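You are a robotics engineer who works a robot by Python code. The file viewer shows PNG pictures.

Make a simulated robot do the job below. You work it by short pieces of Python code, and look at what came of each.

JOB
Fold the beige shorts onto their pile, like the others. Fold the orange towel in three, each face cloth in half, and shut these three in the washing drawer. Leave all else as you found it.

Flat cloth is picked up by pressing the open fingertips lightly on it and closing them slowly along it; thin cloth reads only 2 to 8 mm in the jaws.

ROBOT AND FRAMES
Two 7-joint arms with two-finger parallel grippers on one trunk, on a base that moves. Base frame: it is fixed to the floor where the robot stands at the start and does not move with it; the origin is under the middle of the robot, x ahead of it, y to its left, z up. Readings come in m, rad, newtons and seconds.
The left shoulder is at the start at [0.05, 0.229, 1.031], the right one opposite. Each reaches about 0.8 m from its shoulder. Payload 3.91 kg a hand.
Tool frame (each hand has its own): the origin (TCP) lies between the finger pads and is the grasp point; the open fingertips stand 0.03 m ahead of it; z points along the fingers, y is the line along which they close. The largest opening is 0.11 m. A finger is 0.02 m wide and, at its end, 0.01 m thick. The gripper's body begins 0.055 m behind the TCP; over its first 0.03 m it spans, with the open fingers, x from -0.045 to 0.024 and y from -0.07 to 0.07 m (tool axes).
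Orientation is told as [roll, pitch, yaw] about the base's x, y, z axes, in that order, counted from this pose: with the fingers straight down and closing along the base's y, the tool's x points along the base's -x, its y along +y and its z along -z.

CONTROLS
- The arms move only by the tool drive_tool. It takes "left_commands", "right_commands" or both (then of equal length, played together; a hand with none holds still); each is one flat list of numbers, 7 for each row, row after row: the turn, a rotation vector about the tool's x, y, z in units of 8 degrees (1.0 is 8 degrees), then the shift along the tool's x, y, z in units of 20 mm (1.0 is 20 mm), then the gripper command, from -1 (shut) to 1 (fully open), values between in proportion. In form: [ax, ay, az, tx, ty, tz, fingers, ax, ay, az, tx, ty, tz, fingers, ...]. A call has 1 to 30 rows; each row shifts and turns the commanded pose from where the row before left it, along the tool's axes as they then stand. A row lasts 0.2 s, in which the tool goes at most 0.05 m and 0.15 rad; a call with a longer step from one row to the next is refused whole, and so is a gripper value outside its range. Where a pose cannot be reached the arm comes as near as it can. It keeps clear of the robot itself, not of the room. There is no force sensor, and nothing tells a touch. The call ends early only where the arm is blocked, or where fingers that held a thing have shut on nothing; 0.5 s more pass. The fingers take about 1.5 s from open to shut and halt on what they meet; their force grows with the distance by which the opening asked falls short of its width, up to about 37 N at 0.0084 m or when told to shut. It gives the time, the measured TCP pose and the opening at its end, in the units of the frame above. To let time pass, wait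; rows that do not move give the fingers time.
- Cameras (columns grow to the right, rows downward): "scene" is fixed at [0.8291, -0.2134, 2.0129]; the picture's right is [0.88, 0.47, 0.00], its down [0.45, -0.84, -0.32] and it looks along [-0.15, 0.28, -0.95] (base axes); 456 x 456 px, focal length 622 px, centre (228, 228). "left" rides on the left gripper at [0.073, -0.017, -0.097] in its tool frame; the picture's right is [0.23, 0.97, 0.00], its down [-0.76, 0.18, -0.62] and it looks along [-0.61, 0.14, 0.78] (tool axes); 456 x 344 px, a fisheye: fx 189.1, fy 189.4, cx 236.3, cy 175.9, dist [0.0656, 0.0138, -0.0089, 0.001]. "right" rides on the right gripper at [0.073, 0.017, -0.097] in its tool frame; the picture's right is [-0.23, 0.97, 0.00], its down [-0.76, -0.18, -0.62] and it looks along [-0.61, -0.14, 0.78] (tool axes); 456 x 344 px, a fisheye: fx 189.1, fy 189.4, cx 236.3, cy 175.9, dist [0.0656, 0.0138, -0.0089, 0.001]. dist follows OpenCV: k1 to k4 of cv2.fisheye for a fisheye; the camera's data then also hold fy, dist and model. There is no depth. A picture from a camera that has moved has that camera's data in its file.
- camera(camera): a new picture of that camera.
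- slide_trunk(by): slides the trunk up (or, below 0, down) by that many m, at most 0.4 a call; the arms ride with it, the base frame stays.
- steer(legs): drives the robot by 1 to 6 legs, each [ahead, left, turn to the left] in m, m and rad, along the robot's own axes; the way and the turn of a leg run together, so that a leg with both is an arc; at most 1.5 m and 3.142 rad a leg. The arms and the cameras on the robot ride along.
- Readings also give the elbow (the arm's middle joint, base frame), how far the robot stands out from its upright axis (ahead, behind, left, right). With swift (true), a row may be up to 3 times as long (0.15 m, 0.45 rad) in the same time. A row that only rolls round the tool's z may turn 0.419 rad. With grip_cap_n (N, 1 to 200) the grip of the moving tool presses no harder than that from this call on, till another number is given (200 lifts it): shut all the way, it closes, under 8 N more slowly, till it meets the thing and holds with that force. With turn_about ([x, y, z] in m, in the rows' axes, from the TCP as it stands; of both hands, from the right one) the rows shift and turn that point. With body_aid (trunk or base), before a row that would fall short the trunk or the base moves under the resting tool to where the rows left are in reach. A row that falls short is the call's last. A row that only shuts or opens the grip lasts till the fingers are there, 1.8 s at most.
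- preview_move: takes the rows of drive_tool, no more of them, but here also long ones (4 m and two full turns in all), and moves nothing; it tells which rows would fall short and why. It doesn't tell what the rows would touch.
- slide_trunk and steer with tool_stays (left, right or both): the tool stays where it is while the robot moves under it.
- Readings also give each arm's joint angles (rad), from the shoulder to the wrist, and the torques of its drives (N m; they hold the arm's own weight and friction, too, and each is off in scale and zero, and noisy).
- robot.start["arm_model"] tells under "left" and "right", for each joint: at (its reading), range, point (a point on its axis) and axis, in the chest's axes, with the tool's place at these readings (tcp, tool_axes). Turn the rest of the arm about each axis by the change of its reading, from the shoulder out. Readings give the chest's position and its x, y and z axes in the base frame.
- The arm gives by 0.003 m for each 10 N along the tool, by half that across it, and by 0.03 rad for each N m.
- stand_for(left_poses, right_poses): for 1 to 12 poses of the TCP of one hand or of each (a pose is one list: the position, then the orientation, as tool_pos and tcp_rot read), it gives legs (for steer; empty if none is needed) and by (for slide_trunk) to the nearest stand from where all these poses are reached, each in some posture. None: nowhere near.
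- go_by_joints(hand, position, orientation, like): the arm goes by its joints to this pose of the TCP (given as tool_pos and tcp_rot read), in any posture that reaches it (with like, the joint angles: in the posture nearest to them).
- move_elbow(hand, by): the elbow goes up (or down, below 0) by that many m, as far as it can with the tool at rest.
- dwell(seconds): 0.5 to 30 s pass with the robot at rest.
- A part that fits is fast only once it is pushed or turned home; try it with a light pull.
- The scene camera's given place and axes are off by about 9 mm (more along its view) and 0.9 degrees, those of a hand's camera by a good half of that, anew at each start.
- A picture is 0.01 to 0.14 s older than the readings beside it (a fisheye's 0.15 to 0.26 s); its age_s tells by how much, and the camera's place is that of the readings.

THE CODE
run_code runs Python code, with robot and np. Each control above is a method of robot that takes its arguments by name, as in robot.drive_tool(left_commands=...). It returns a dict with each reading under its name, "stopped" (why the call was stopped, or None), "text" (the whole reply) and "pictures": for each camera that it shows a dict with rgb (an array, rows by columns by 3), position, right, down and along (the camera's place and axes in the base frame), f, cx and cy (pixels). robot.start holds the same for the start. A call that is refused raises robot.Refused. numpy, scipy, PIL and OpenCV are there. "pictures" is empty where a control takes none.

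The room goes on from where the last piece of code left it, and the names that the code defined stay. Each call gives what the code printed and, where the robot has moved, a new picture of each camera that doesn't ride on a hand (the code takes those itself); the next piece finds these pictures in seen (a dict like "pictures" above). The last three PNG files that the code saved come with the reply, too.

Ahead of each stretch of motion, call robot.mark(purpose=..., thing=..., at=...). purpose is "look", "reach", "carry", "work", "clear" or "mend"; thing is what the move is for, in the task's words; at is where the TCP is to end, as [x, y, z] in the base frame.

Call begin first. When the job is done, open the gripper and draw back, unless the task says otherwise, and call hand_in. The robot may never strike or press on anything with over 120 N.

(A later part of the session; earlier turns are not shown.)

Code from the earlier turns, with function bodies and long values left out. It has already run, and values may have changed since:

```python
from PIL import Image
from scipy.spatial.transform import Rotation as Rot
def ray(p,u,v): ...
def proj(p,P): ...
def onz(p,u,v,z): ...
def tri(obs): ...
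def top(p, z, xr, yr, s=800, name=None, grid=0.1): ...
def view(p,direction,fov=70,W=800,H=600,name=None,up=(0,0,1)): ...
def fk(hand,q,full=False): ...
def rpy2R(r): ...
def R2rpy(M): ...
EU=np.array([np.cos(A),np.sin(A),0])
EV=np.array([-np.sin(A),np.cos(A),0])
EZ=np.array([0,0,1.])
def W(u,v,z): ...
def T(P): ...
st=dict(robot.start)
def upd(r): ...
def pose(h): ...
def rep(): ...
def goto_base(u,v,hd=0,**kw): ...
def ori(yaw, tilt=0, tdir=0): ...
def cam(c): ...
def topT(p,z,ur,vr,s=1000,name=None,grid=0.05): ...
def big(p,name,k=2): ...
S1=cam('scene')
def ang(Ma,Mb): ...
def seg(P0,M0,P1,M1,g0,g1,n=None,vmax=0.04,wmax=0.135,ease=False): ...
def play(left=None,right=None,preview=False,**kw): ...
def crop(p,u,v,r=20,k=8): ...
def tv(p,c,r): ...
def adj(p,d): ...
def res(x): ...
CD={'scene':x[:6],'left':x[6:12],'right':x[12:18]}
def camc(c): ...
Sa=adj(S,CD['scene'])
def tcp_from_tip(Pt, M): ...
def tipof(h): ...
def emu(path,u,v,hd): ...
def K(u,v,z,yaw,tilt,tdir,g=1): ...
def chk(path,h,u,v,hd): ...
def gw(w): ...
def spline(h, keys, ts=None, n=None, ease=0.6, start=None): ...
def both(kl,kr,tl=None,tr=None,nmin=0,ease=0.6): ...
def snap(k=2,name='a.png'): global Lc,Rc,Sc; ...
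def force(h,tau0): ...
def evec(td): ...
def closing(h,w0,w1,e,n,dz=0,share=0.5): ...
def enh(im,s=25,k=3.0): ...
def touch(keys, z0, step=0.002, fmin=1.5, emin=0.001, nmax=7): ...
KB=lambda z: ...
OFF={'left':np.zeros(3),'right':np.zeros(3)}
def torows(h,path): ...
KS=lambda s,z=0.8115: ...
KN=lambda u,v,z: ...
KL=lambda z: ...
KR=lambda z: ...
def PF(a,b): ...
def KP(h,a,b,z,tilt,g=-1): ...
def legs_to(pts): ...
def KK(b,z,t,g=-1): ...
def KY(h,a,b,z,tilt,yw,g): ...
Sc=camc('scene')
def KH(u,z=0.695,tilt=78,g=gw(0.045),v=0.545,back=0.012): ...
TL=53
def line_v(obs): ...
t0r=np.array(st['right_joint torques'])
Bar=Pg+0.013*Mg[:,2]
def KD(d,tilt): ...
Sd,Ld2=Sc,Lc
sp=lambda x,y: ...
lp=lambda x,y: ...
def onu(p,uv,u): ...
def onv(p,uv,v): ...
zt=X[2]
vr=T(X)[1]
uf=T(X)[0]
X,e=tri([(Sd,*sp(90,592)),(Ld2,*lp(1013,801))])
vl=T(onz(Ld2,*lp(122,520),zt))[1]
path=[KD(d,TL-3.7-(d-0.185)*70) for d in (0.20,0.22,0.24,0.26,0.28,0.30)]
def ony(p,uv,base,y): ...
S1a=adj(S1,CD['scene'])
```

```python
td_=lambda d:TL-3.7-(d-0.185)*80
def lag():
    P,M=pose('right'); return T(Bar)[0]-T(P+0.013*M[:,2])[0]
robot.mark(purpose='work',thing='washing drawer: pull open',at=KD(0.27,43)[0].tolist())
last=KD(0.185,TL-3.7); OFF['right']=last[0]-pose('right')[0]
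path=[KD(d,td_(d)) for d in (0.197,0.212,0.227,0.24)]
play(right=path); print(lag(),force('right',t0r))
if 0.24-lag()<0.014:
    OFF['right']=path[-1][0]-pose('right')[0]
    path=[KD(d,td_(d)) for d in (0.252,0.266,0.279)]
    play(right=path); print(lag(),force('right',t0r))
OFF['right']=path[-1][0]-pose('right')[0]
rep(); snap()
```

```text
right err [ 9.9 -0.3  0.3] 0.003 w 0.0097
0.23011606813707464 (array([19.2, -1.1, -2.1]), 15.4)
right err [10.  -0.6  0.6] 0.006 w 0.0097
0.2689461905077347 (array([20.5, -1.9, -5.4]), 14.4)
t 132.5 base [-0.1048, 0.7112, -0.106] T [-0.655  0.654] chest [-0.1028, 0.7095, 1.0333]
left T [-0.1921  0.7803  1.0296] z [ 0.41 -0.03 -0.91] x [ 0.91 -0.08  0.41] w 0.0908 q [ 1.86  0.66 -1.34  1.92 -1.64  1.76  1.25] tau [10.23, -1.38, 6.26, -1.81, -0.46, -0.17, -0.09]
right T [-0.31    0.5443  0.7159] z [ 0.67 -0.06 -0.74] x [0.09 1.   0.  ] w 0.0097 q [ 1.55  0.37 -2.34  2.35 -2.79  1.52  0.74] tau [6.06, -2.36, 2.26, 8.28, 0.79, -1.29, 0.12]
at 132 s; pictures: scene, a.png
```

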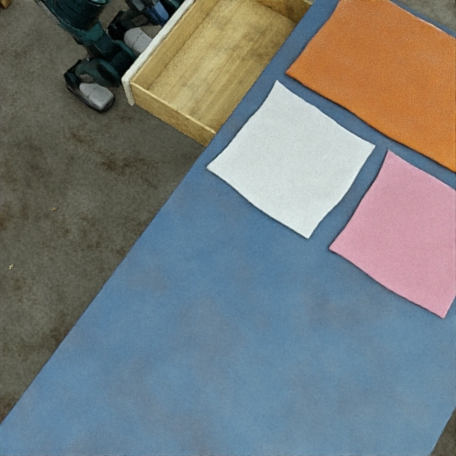

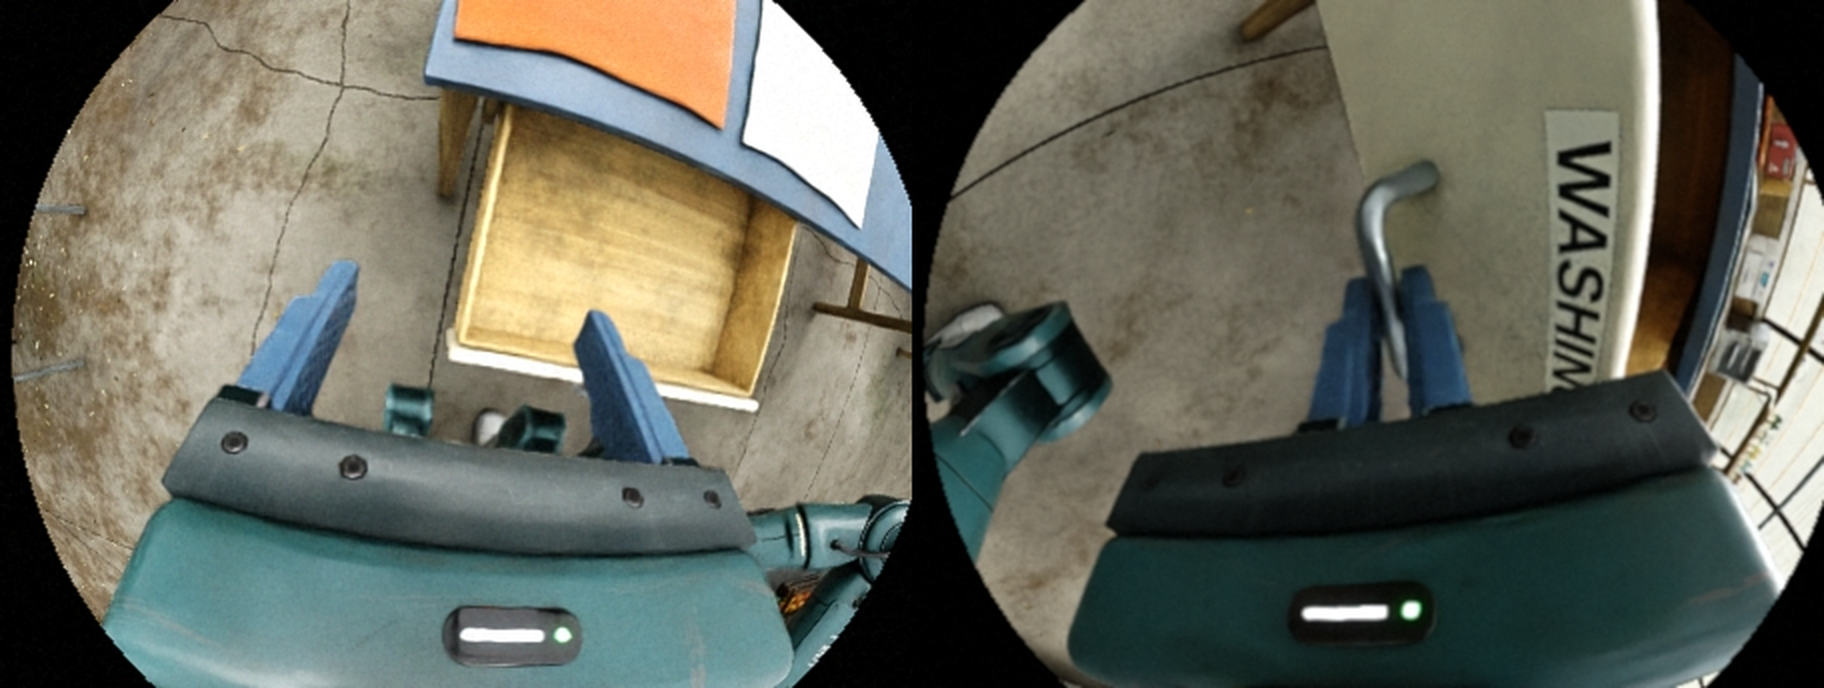

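```python
def KT(h,u,v,z,fw=0,g=-1,inl=18):
    # closing along u, camera inside, leaning inward by inl and forward by fw
    M=ori(90,inl,-90) if h=='left' else ori(-90,inl,90)
    Mf=Rot.from_rotvec(-EV*np.radians(fw)).as_matrix()
    tip=W(u,v,z); P=tcp_from_tip(np.zeros(3),M)
    return (tip+Mf@P,Mf@M,g)
Pq,Mq=pose('right'); gO=gw(0.028)
rel=[(Pq,Mq,-1),(Pq,Mq,gw(0.018)),(Pq,Mq,gO),(Pq-0.014*Mq[:,2],Mq,gO),(Pq-0.027*Mq[:,2]+0.004*EZ,Mq,gO)]
g65=gw(0.066)
Mq2=Rot.from_rotvec(EV*np.radians(8)).as_matrix()@Mq
kr=[(rel[-1][0]+0.085*EZ+0.0*EU,Mq2,gO),KT('right',-0.22,0.535,0.89,15,g65),KT('right',-0.10,0.535,0.93,0,g65)]
pr=rel+spline('right',kr,[0.3,0.65,1],start=rel[-1],ease=0.2)
pl=spline('left',[KT('left',-0.10,0.78,0.93,0,g65)],n=len(pr)); print(len(pr))
play(pl,pr,preview=True)
def pair(u,z,fw,vc,hw,g=-1,inl=18): return KT('left',u,vc+hw,z-0.002,fw,g,inl),KT('right',u,vc-hw,z+0.001,fw,g,inl)
sv=dict(OFF); OFF={'left':np.zeros(3),'right':np.zeros(3)}
ks=[pair(0.135,0.93,0,0.68,0.123),pair(0.222,0.84,0,0.68,0.123),pair(0.222,0.80,0,0.68,0.123),pair(0.20,0.92,3,0.68,0.123),pair(0.09,1.15,15,0.68,0.123)]
play(emu([k[0] for k in ks],-0.415,0.68,0)[:1],emu([k[1] for k in ks],-0.415,0.68,0)[:1],preview=True)
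ks2=[pair(-0.16,1.0,5,0.548,0.123),pair(-0.19,0.95,0,0.548,0.123),pair(-0.01,0.83,0,0.548,0.123),pair(-0.16,0.68,10,0.548,0.123),pair(-0.17,0.8,10,0.548,0.123)]
play(pl[-1:]+emu([k[0] for k in ks],-0.415,0.68,0)+emu([k[0] for k in ks2],-0.58,0.548,0),[pr[8],pr[-1]][-1:]+emu([k[1] for k in ks],-0.415,0.68,0)+emu([k[1] for k in ks2],-0.58,0.548,0),preview=True)
OFF=sv
```

```text
16
right hand would fall short: row 8, 9 (row 8: joint 4 at its end (1 is at the shoulder); short by 0.025 m and 0.035 rad; another posture of the arm reaches the last pose; with body_aid the robot looks for a place from which the rows are in reach)
every row is in reach
every row is in reach
at 132 s; pictures: scene
```

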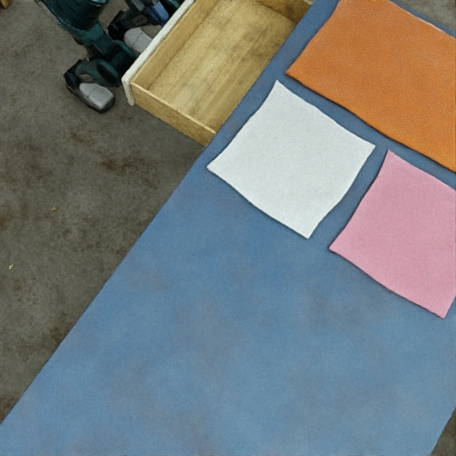

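```python
tp=rel[-1][0]+0.03*Mq[:,2]
Mq2=Rot.from_rotvec(EV*np.radians(18)).as_matrix()@Mq
kr=[(tp+0.08*EZ+0.01*EV-0.03*Mq2[:,2],Mq2,gO),KT('right',-0.22,0.545,0.88,8,g65),KT('right',-0.10,0.535,0.93,0,g65)]
pr=rel+spline('right',kr,[0.3,0.65,1],start=rel[-1],ease=0.2)
pl=spline('left',[KT('left',-0.10,0.78,0.93,0,g65)],n=len(pr)); print(len(pr))
r=play(pl,pr,preview=True)
if 'every row' in r['text']:
    robot.mark(purpose='clear',thing='washing drawer handle',at=pr[-1][0].tolist())
    play(pl,pr); OFF['right']=np.zeros(3); snap(name='b.png'); Le,Re=Lc,Rc
    print(T(onz(Sc,124,79,0.765)))
    robot.mark(purpose='reach',thing='orange towel',at=W(0.14,0.56,0.96).tolist())
    goto_base(-0.42,0.68,0); rep(); snap()
    a=topT(Lc,0.806,(0.0,0.66),(0.45,0.9),s=1400); b=topT(Rc,0.806,(0.0,0.66),(0.45,0.9),s=1400)
    Image.fromarray(np.hstack([a,b])).save('c.png')
```

```text
15
every row is in reach
left err [-1.6 -0.4  0.1] 0.005 w 0.0654
right err [ 6.5  0.5 -3.1] 0.026 w 0.0661
[-0.25164639  0.33239404  0.765     ]
t 142.4 base [0.1338, 0.7132, -0.086] T [-0.417  0.678] chest [0.1332, 0.715, 1.0322]
left T [0.1321 0.8183 0.9617] z [-0.02 -0.31 -0.95] x [-0.07 -0.95  0.31] w 0.0654 q [ 1.61  0.54 -1.27  1.28 -1.4   1.67 -0.77] tau [13.67, -0.86, 6.43, 0.08, 0.15, -0.34, -0.08]
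right T [0.1441 0.5712 0.9584] z [ 0.    0.32 -0.95] x [0.08 0.95 0.31] w 0.0661 q [ 1.84  0.46 -1.69  1.17 -1.09  1.48 -0.87] tau [16.04, -0.82, 4.55, -1.45, 0.18, -0.22, -0.14]
at 142 s; pictures: scene, b.png, a.png, c.png
```

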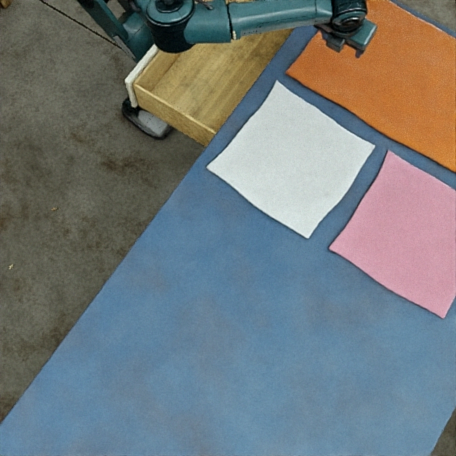

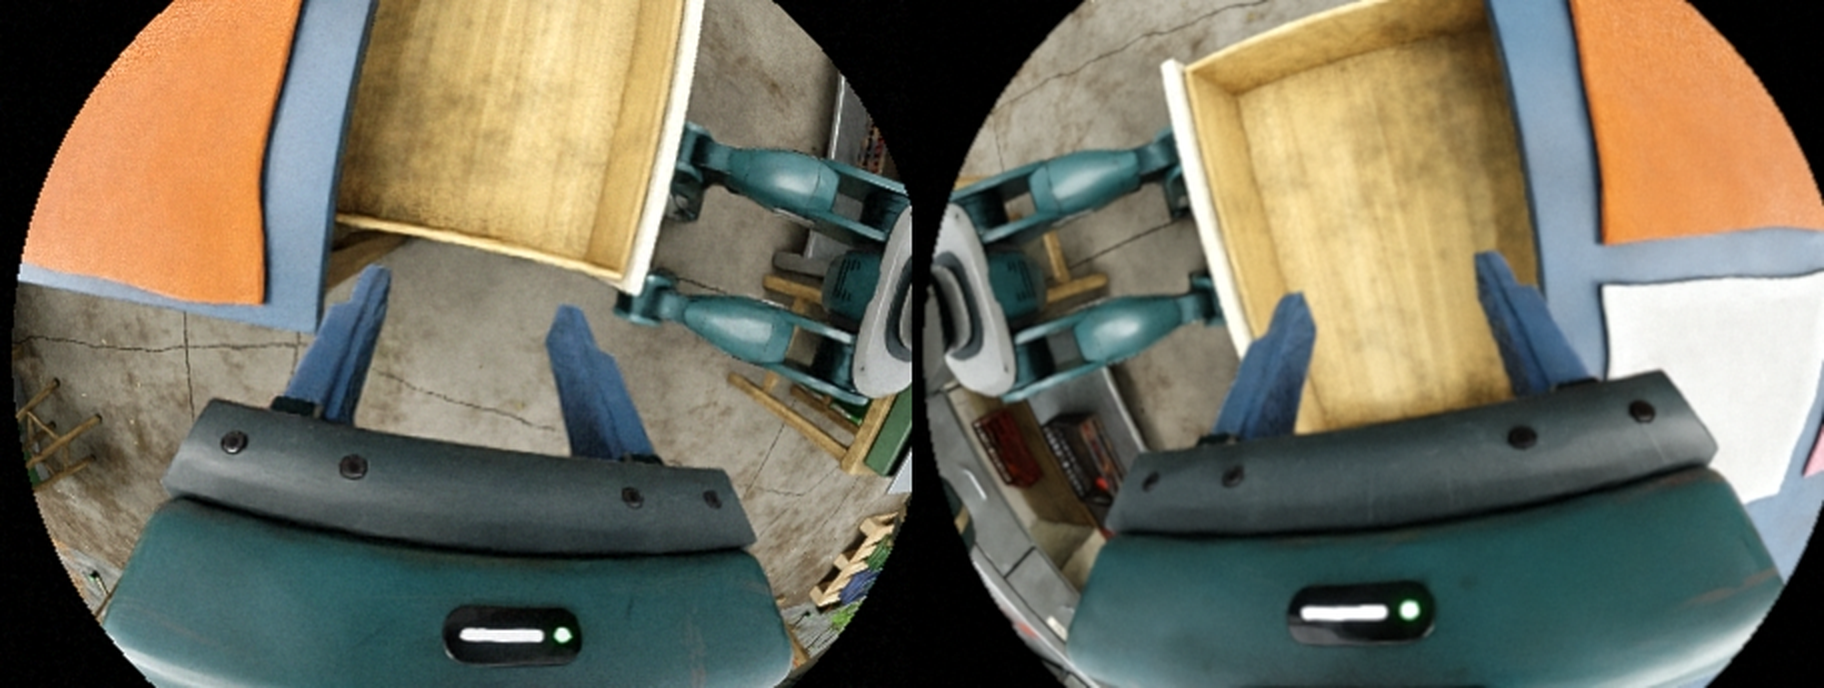

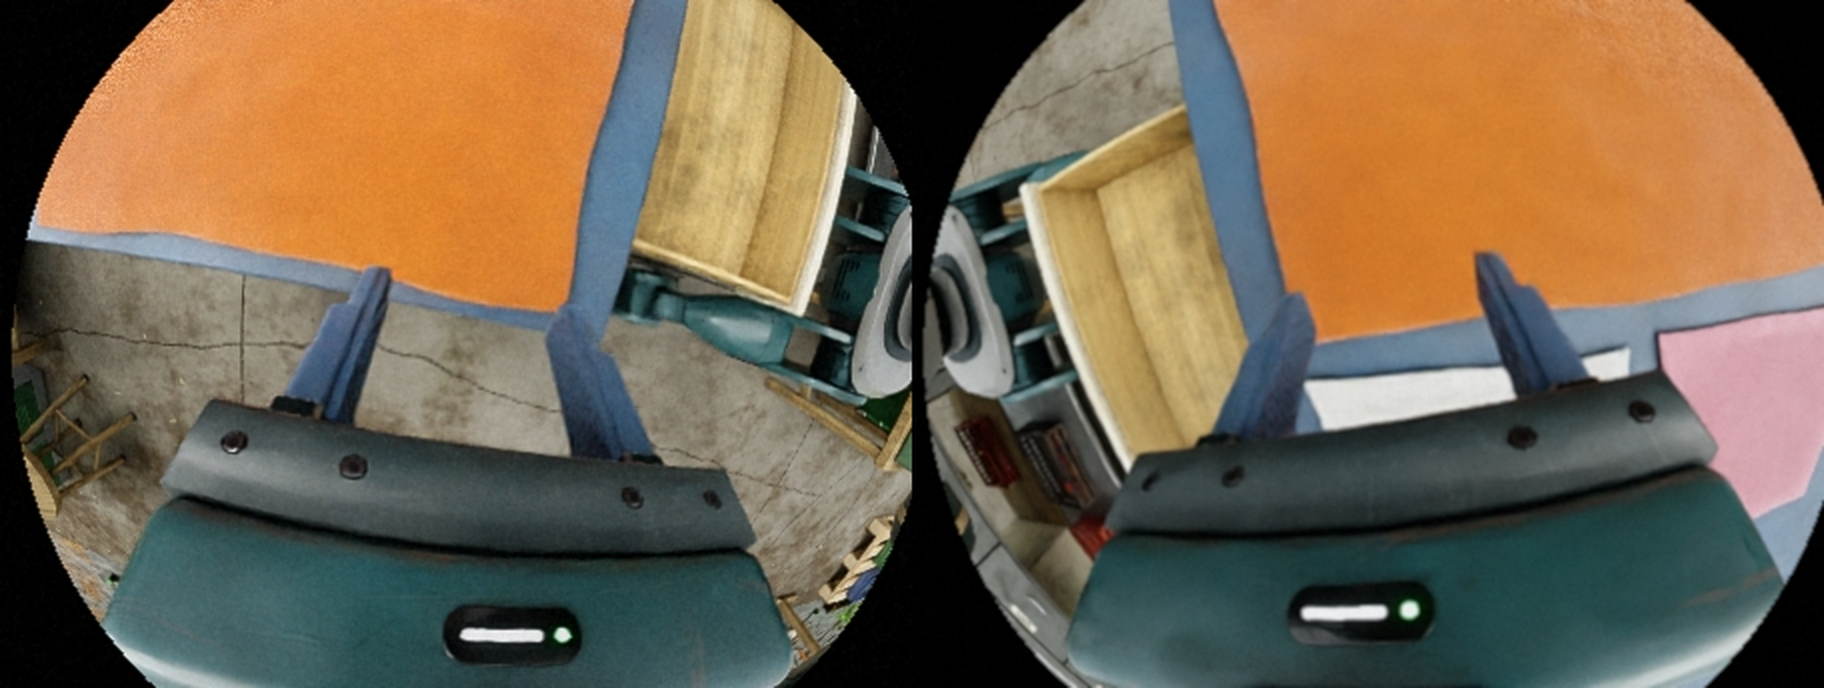

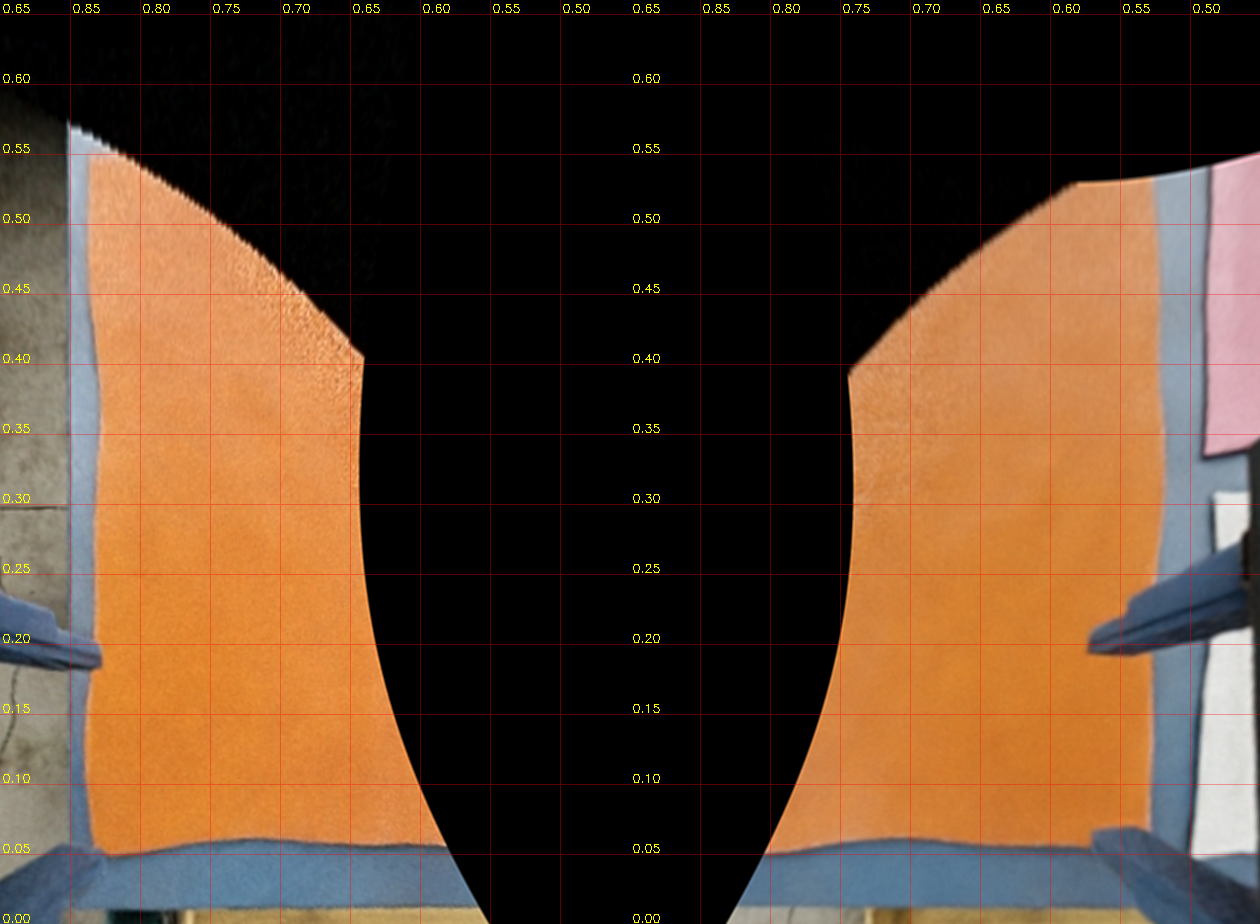

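```python
KL=lambda z:KT('left',0.216,0.802,z,0,g65); KR=lambda z:KT('right',0.218,0.556,z,0,g65)
kl=[KT('left',0.21,0.802,0.85,0,g65),KL(0.812)]; kr=[KT('right',0.212,0.556,0.85,0,g65),KR(0.814)]
pl,pr=both(kl,kr,[0.65,1],[0.65,1],nmin=8,ease=0.6)
r=play(pl+[KL(0.798)],pr+[KR(0.80)],preview=True)
if 'every row' in r['text']:
    robot.mark(purpose='reach',thing='orange towel: near third line',at=KR(0.806)[0].tolist())
    play(pl,pr)
    zz,t0=touch({'left':KL,'right':KR},{'left':0.812,'right':0.814},step=0.004,fmin=3.0,nmax=4)
    rep(); snap()
a=topT(Le,0.765,(-0.35,0.05),(0.3,0.85),s=1200,grid=0.02); b=topT(Re,0.765,(-0.35,0.05),(0.3,0.85),s=1200,grid=0.02)
Image.fromarray(np.hstack([a,b])).save('b.png')
```

```text
every row is in reach
left err [ 0.5 -0.9 -0.8] 0.004 w 0.0654
right err [ 0.1 -1.2 -0.8] 0.004 w 0.0661
left err [-0.2  0.1  0.5] 0.0 w 0.0654
right err [-0.3 -0.2  0.5] 0.0 w 0.0661
    left 0.808 [0.2163 0.8012 0.8077] (array([-0.5,  0.4,  1. ]), 0.6) -0.0003
    right 0.81 [0.2178 0.5547 0.8097] (array([ 0.1, -0.1, -0.2]), -0.3) -0.0003
left err [-0.4  0.2  0.2] 0.001 w 0.0654
right err [1.  0.4 1.2] 0.0 w 0.0661
    left 0.804 [0.2159 0.8014 0.8039] (array([-0.5,  0.3,  0.7]), 0.3) -0.0001
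    right 0.806 [0.2188 0.5552 0.8069] (array([-0.5, -0.3,  1.6]), 1.2) 0.0009
left err [0.2 0.3 2. ] 0.003 w 0.0654
right err [-0.1 -0.2  3.3] 0.004 w 0.0661
    left 0.8 [0.2162 0.8017 0.8019] (array([-0.4,  0.1,  3. ]), 2.8) 0.0019
    right 0.802 [0.2188 0.555  0.8062] (array([-1.2, -1.2,  8.4]), 7.1) 0.0042
left err [ 0.2 -0.1  3.3] 0.0 w 0.0654
    left 0.796 [0.2164 0.8016 0.8012] (array([-1.4,  2.2,  8.9]), 6.8) 0.0052
t 146.6 base [0.1337, 0.713, -0.086] T [-0.417  0.678] chest [0.1325, 0.7147, 1.0325]
left T [0.2163 0.8033 0.8322] z [-0.03 -0.31 -0.95] x [-0.09 -0.95  0.31] w 0.0654 q [ 1.46  0.24 -1.35  0.68 -1.5   1.48 -1.16] tau [11.18, -1.82, 2.99, 0.54, -0.06, -0.38, -0.16]
right T [0.2186 0.5532 0.8373] z [ 0.03  0.31 -0.95] x [0.09 0.95 0.31] w 0.0661 q [ 1.59  0.27 -1.71  0.69 -1.16  1.37 -1.18] tau [13.23, -0.78, 1.47, -0.8, -0.09, -0.03, -0.18]
at 147 s; pictures: scene, a.png, b.png
```

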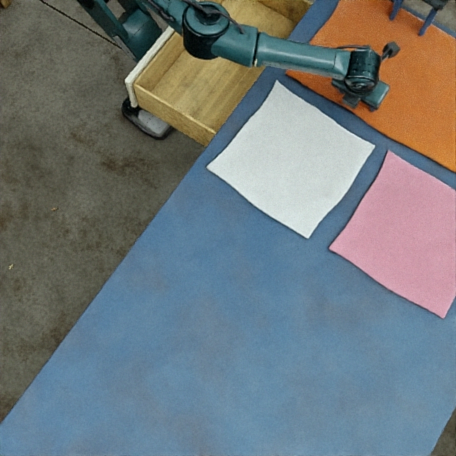

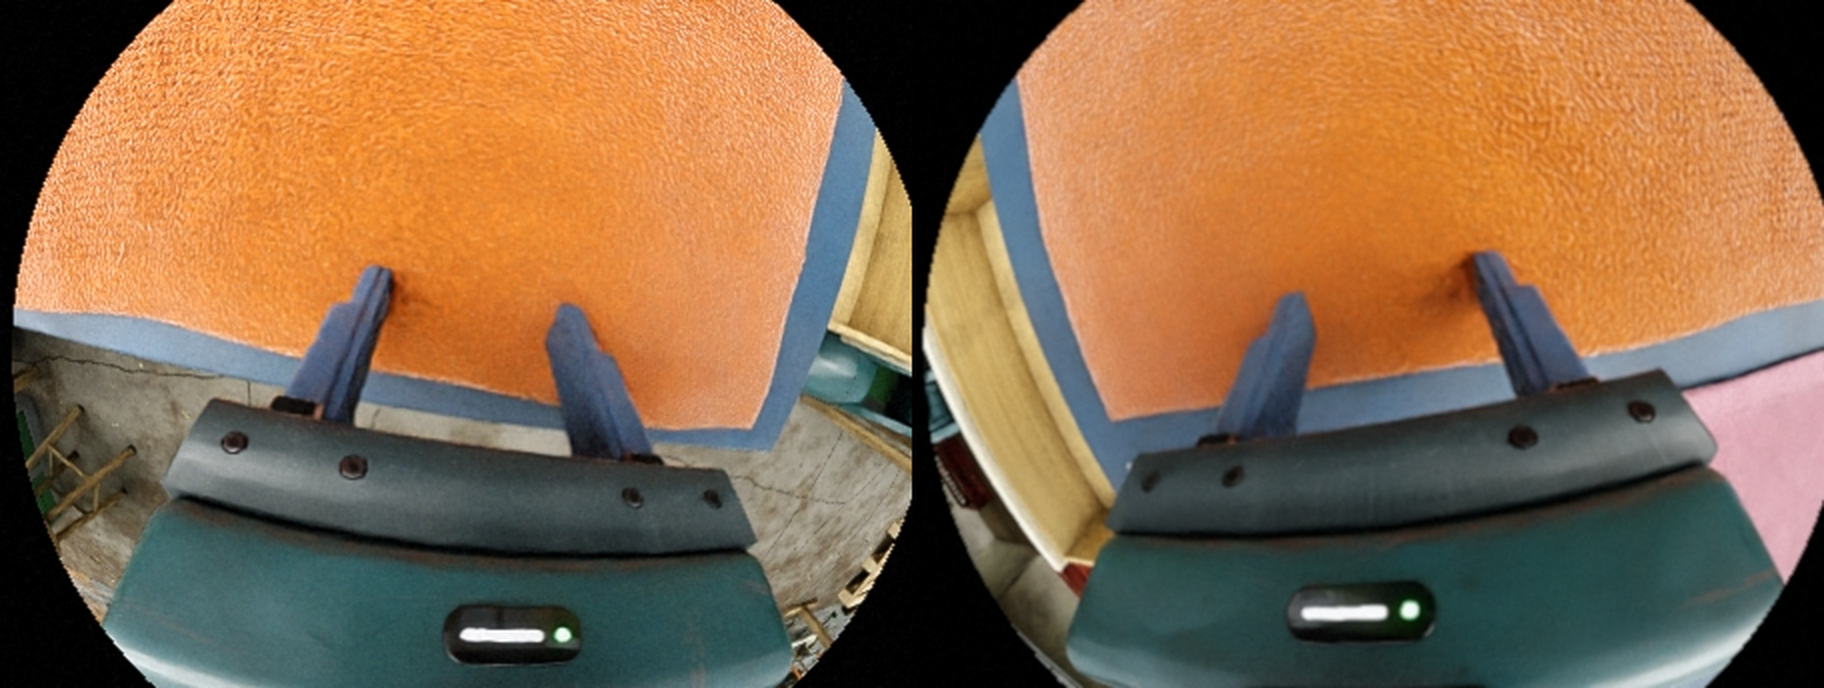

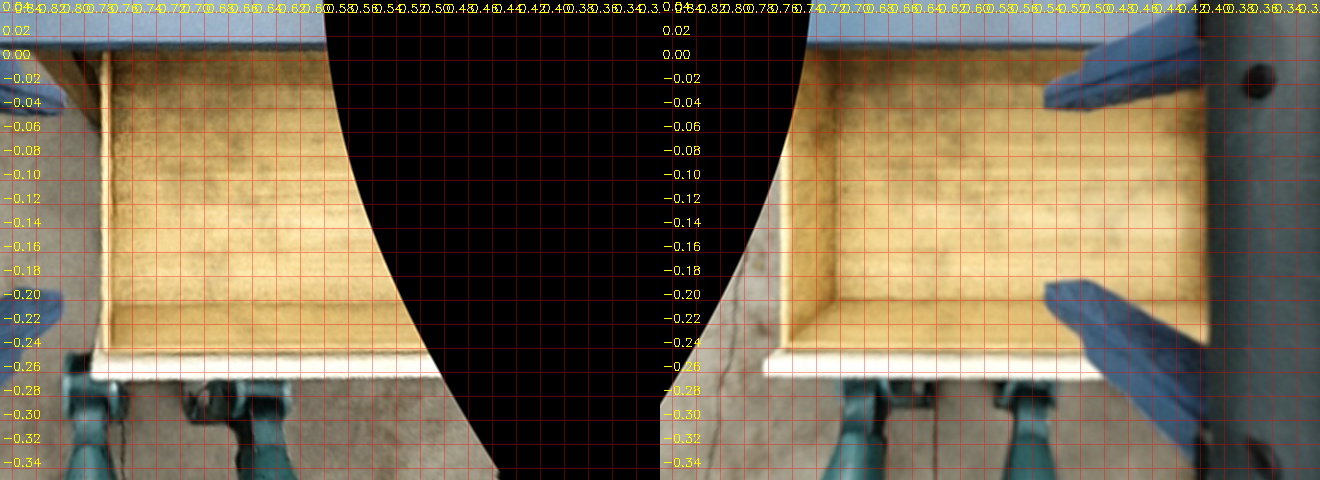

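```python
print(T(Le['position']),T(Re['position']))
for p,uu in ((Le,-0.204),(Re,-0.200)):
    c=T(p['position']); print('floor',c[2]-(c[2]-0.765)*(-0.238-c[0])/(uu-c[0]))
robot.mark(purpose='work',thing='orange towel: pinch the third line',at=pose('right')[0].tolist())
pl=closing('left',0.066,0.0,EU,12,dz=0.0005,share=0); pr=closing('right',0.066,0.0,EU,12,dz=0.0005,share=0)
play(pl+[pl[-1]],pr+[pr[-1]]); snap(name='b.png')
if min(st['left_grip_width'],st['right_grip_width'])>0.002:
    OFF['left']=np.array([0,0,-0.0047]); OFF['right']=np.array([0,0,-0.0037])
    ks=[pair(0.21,0.89,1,0.679,0.124),pair(0.16,1.03,8,0.679,0.124),pair(0.09,1.155,15,0.679,0.124)]
    pl,pr=both([k[0] for k in ks],[k[1] for k in ks],[0.3,0.66,1],[0.3,0.66,1],nmin=18,ease=0.7)
    r=play(pl,pr,preview=True)
    if 'every row' in r['text']:
        robot.mark(purpose='carry',thing='orange towel',at=pr[-1][0].tolist())
        play(pl,pr); OFF['left']=np.zeros(3); OFF['right']=np.zeros(3); rep(); snap(); big(Sc,'c.png')
```

```text
[-0.08445606  0.74288827  1.07909552] [-0.07462041  0.57110593  1.06936055]
floor 0.6756667554284554
floor 0.6727545178955057
left err [ 0.  -1.1  0. ] 0.009 w 0.0055
right err [-0.8  1.1 -0.3] 0.009 w 0.0053
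every row is in reach
left err [ 0.9 -0.9  0.5] 0.01 w 0.0051
right err [1.8 2.1 0.2] 0.01 w 0.0047
t 156.1 base [0.1337, 0.713, -0.086] T [-0.417  0.678] chest [0.1337, 0.7144, 1.0317]
left T [0.083  0.8038 1.1834] z [ 0.21 -0.32 -0.92] x [-0.17 -0.94  0.29] w 0.0051 q [ 2.05  0.47 -1.22  1.22 -1.3   1.84 -0.7 ] tau [11.8, -0.57, 5.36, -2.06, -0.38, 0.01, -0.14]
right T [0.0836 0.5556 1.1861] z [ 0.27  0.28 -0.92] x [0.01 0.96 0.29] w 0.0047 q [ 2.25  0.51 -1.56  1.22 -1.07  1.68 -0.76] tau [12.95, 0.22, 3.75, -2.68, -0.45, -0.1, -0.15]
at 158 s; pictures: scene, b.png, a.png, c.png
```

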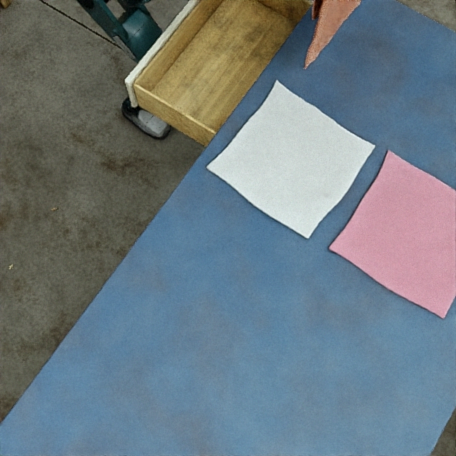

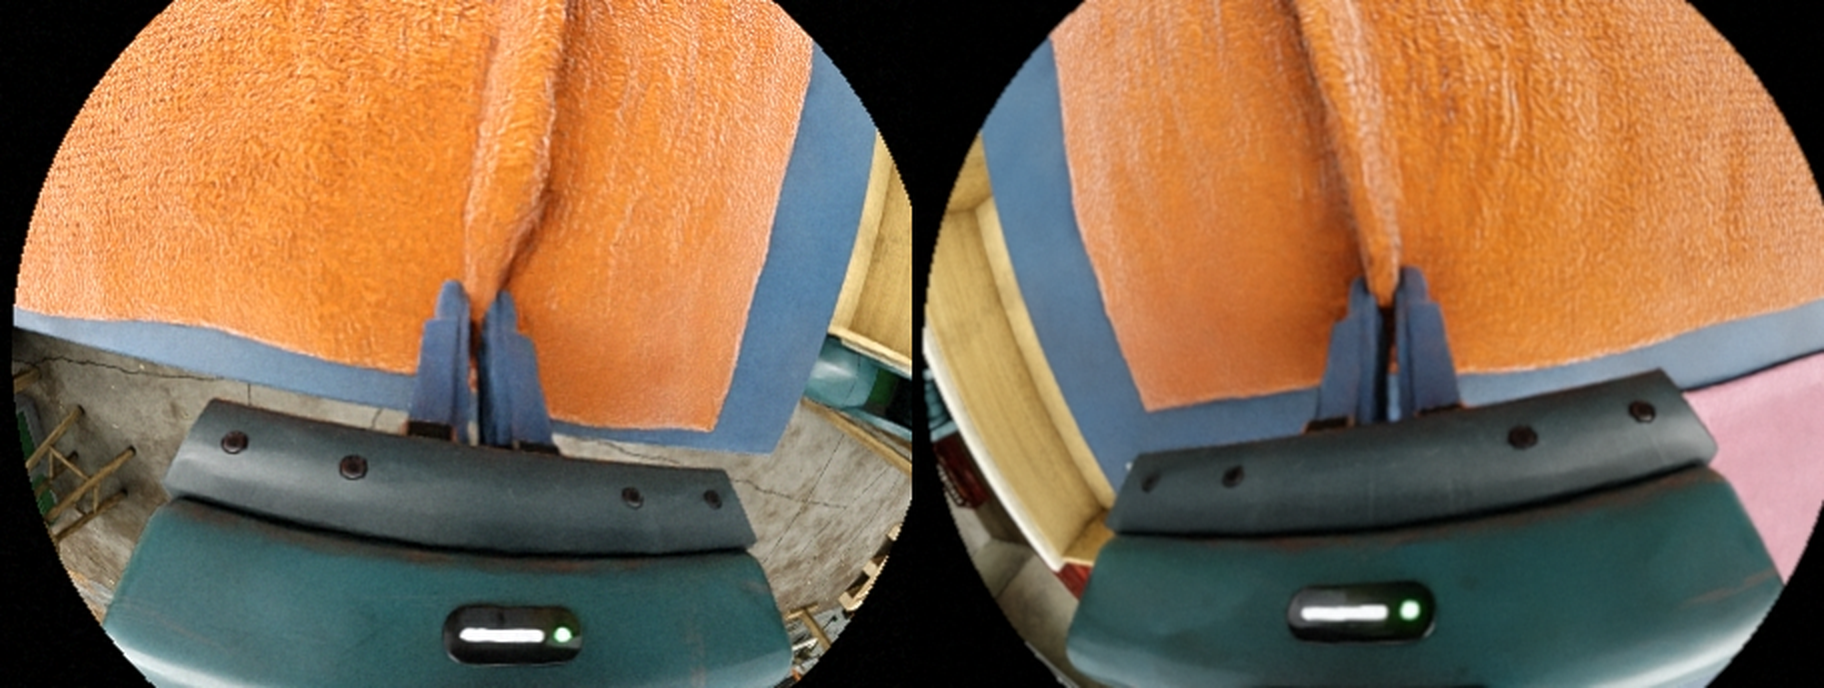

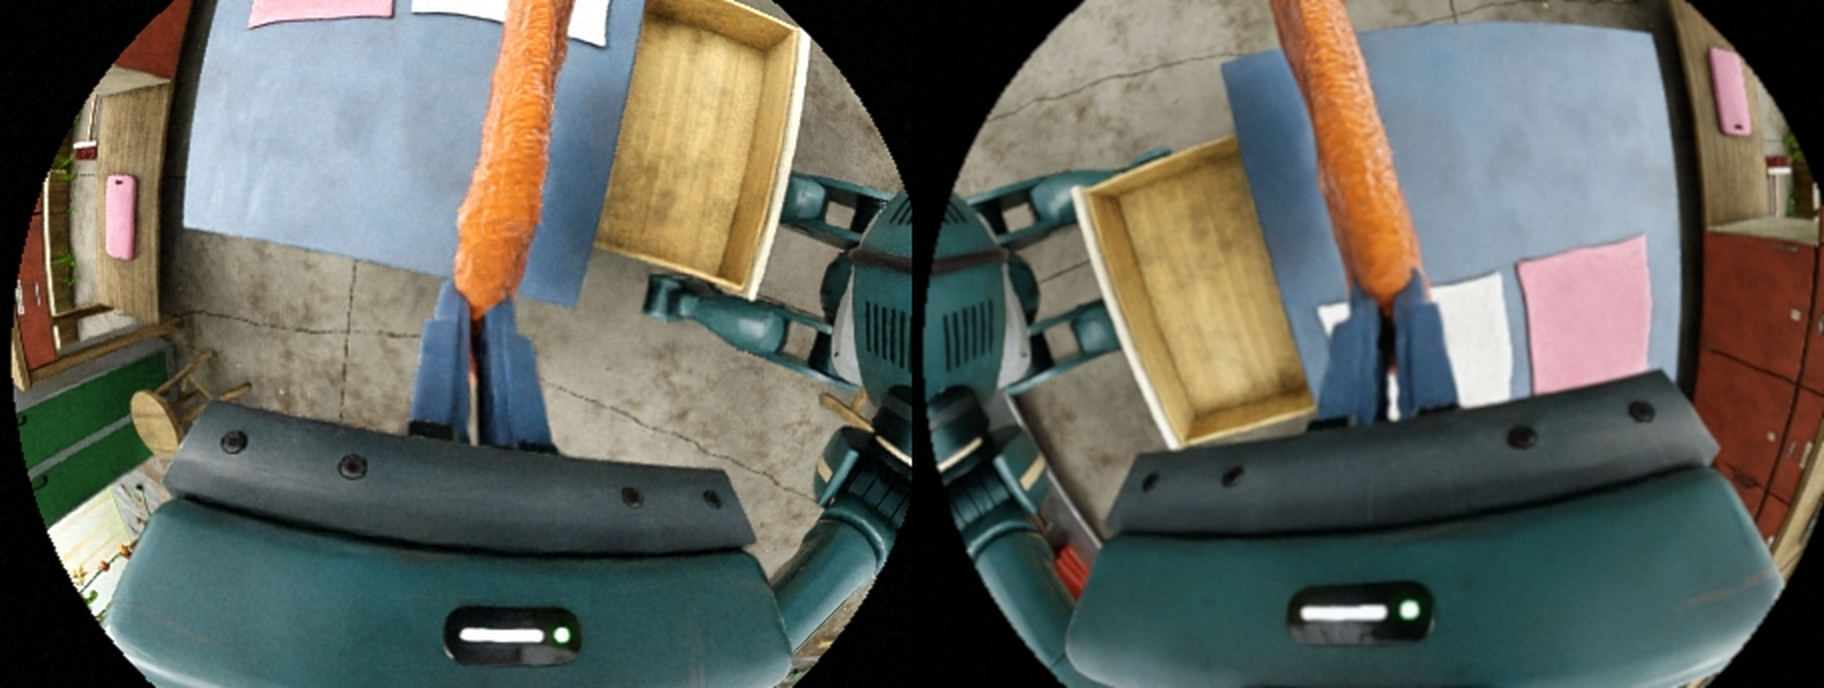

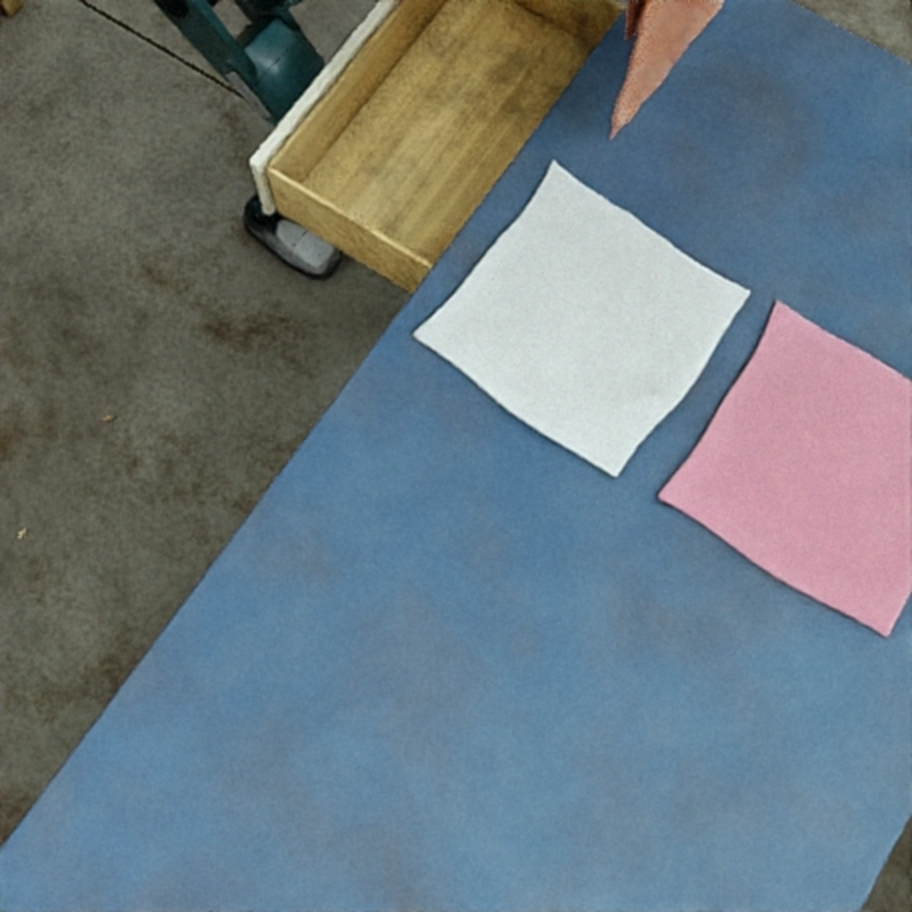

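```python
print('towel bottom right',onv(Sc,(305.5,69),0.527),'short flap',onv(Sc,(314,20),0.527))
pts={'floor fl':((359.5,128),(103.5,103)),'floor fr':((381,27),(141,207.5)),'wall fl':((371,145),(88,96)),'wall fr':((397,14),(135.5,221)),'table corner':((288,153),(155,32))}
rows=[]
for nm,(a,b) in pts.items():
    X,e=tri([(Lc,*a),(Rc,*b)]); print(nm,T(X).round(3),e); rows.append(np.vstack([crop(Lc,*a,14,8),crop(Rc,*b,14,8)]))
Image.fromarray(np.hstack(rows)).save('a.png')
X,e=tri([(Sc,225,1),(Lc,359.5,128),(Rc,103.5,103)]); print(T(X),e)
Image.fromarray(Sc['rgb'][0:160,110:380]).resize((1350,800),Image.LANCZOS).save('b.png')
```

```text
towel bottom right [0.104 0.527 0.866] short flap [0.099 0.527 1.029]
floor fl [-0.212  0.724  0.7  ] [0.0026, 0.0026]
floor fr [-0.246  0.331  0.629] [0.0072, 0.0072]
wall fl [-0.26   0.764  0.708] [0.0027, 0.0027]
wall fr [-0.241  0.33   0.736] [0.0022, 0.0022]
table corner [0.004 0.855 0.762] [0.0024, 0.0024]
[-0.23491789  0.72628952  0.6452    ] [0.0067, 0.0054, 0.0109]
at 158 s; pictures: a.png, b.png
```

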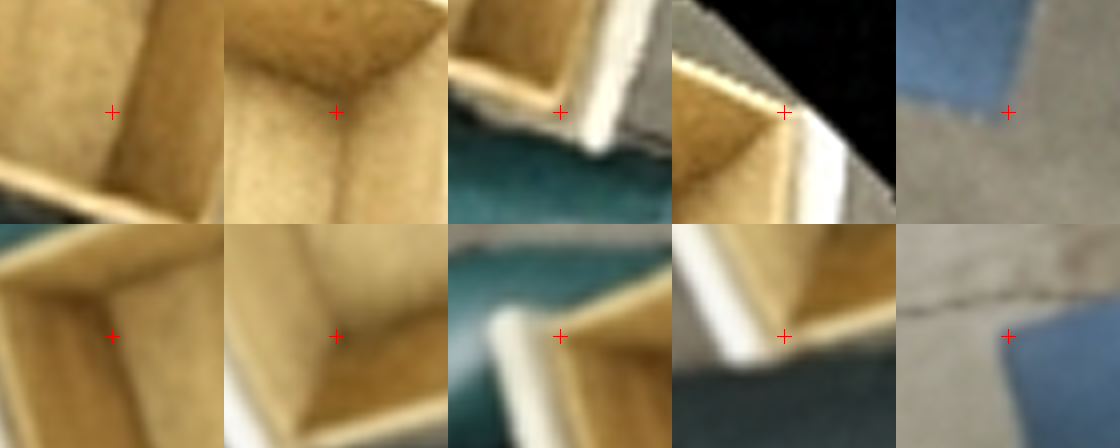

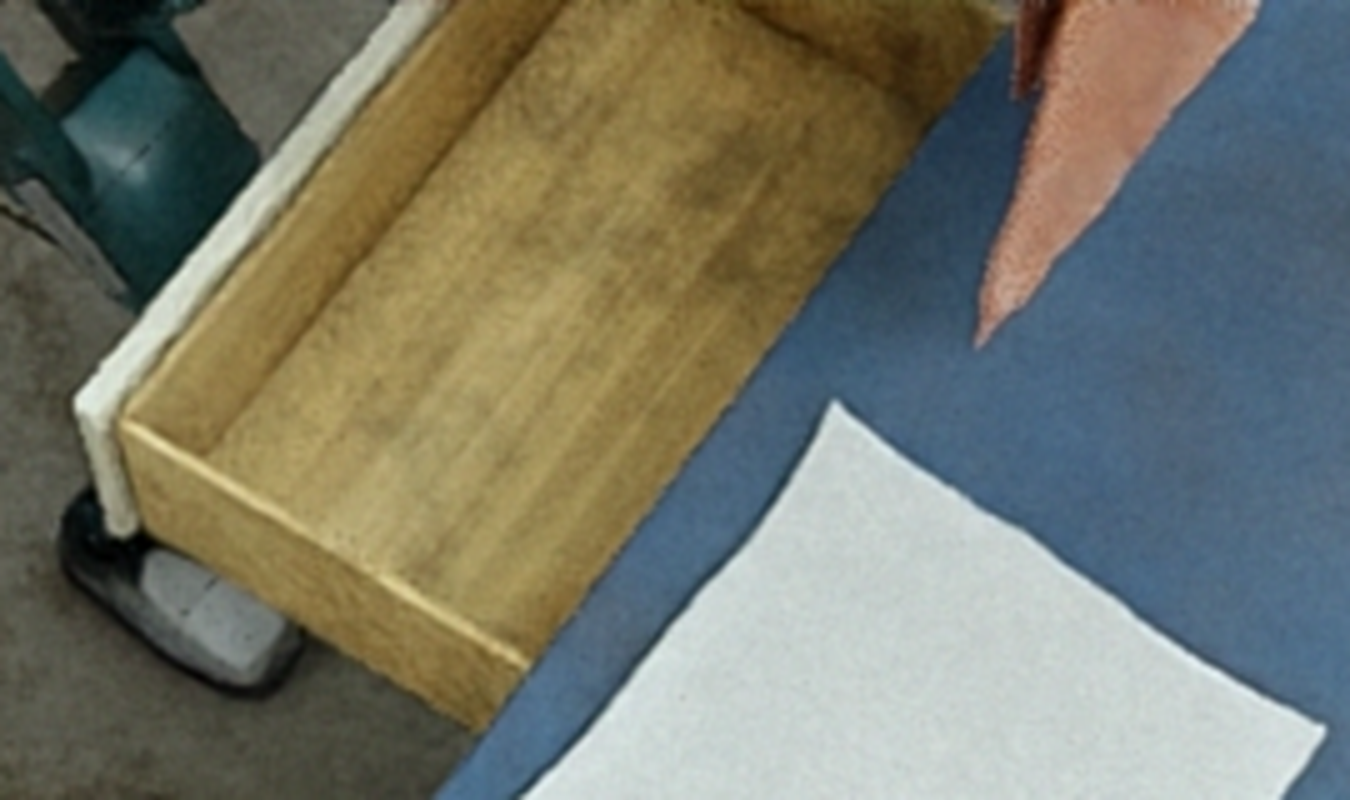

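```python
VD=0.549
robot.mark(purpose='carry',thing='orange towel to the washing drawer',at=W(-0.09,VD-0.124,1.18).tolist())
goto_base(-0.595,VD,0); rep(); snap(name='b.png')
a=topT(Lc,0.765,(-0.35,0.05),(0.3,0.85),s=1200,grid=0.02); b=topT(Rc,0.765,(-0.35,0.05),(0.3,0.85),s=1200,grid=0.02)
Image.fromarray(np.hstack([a,b])).save('c.png')
print('hang',onv(Sc,(0,0),0.4))
HW=0.124
ks=[pair(-0.18,1.06,10,VD,HW),pair(-0.198,0.995,6,VD,HW),pair(-0.185,0.967,5,VD,HW),pair(-0.105,0.895,5,VD,HW),pair(-0.024,0.82,5,VD,HW)]
pl,pr=both([k[0] for k in ks],[k[1] for k in ks],[0.27,0.45,0.55,0.77,1],[0.27,0.45,0.55,0.77,1],nmin=26,ease=0.3)
r=play(pl,pr,preview=True); big(Sc,'a.png')
```

```text
t 159.5 base [-0.0519, 0.6018, -0.099] T [-0.592  0.55 ] chest [-0.0555, 0.6071, 1.0316]
left T [-0.0936  0.6741  1.1832] z [ 0.21 -0.33 -0.92] x [-0.18 -0.94  0.29] w 0.0051 q [ 2.05  0.47 -1.22  1.21 -1.3   1.84 -0.7 ] tau [11.93, -0.37, 5.2, -1.68, -0.44, -0.06, -0.11]
right T [-0.0961  0.4259  1.1859] z [ 0.27  0.28 -0.92] x [0.02 0.96 0.3 ] w 0.0047 q [ 2.25  0.51 -1.56  1.22 -1.07  1.68 -0.76] tau [13.28, 0.12, 3.64, -2.61, -0.54, -0.15, -0.12]
hang [-0.741  0.4    0.622]
every row is in reach
at 162 s; pictures: scene, b.png, c.png, a.png
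```

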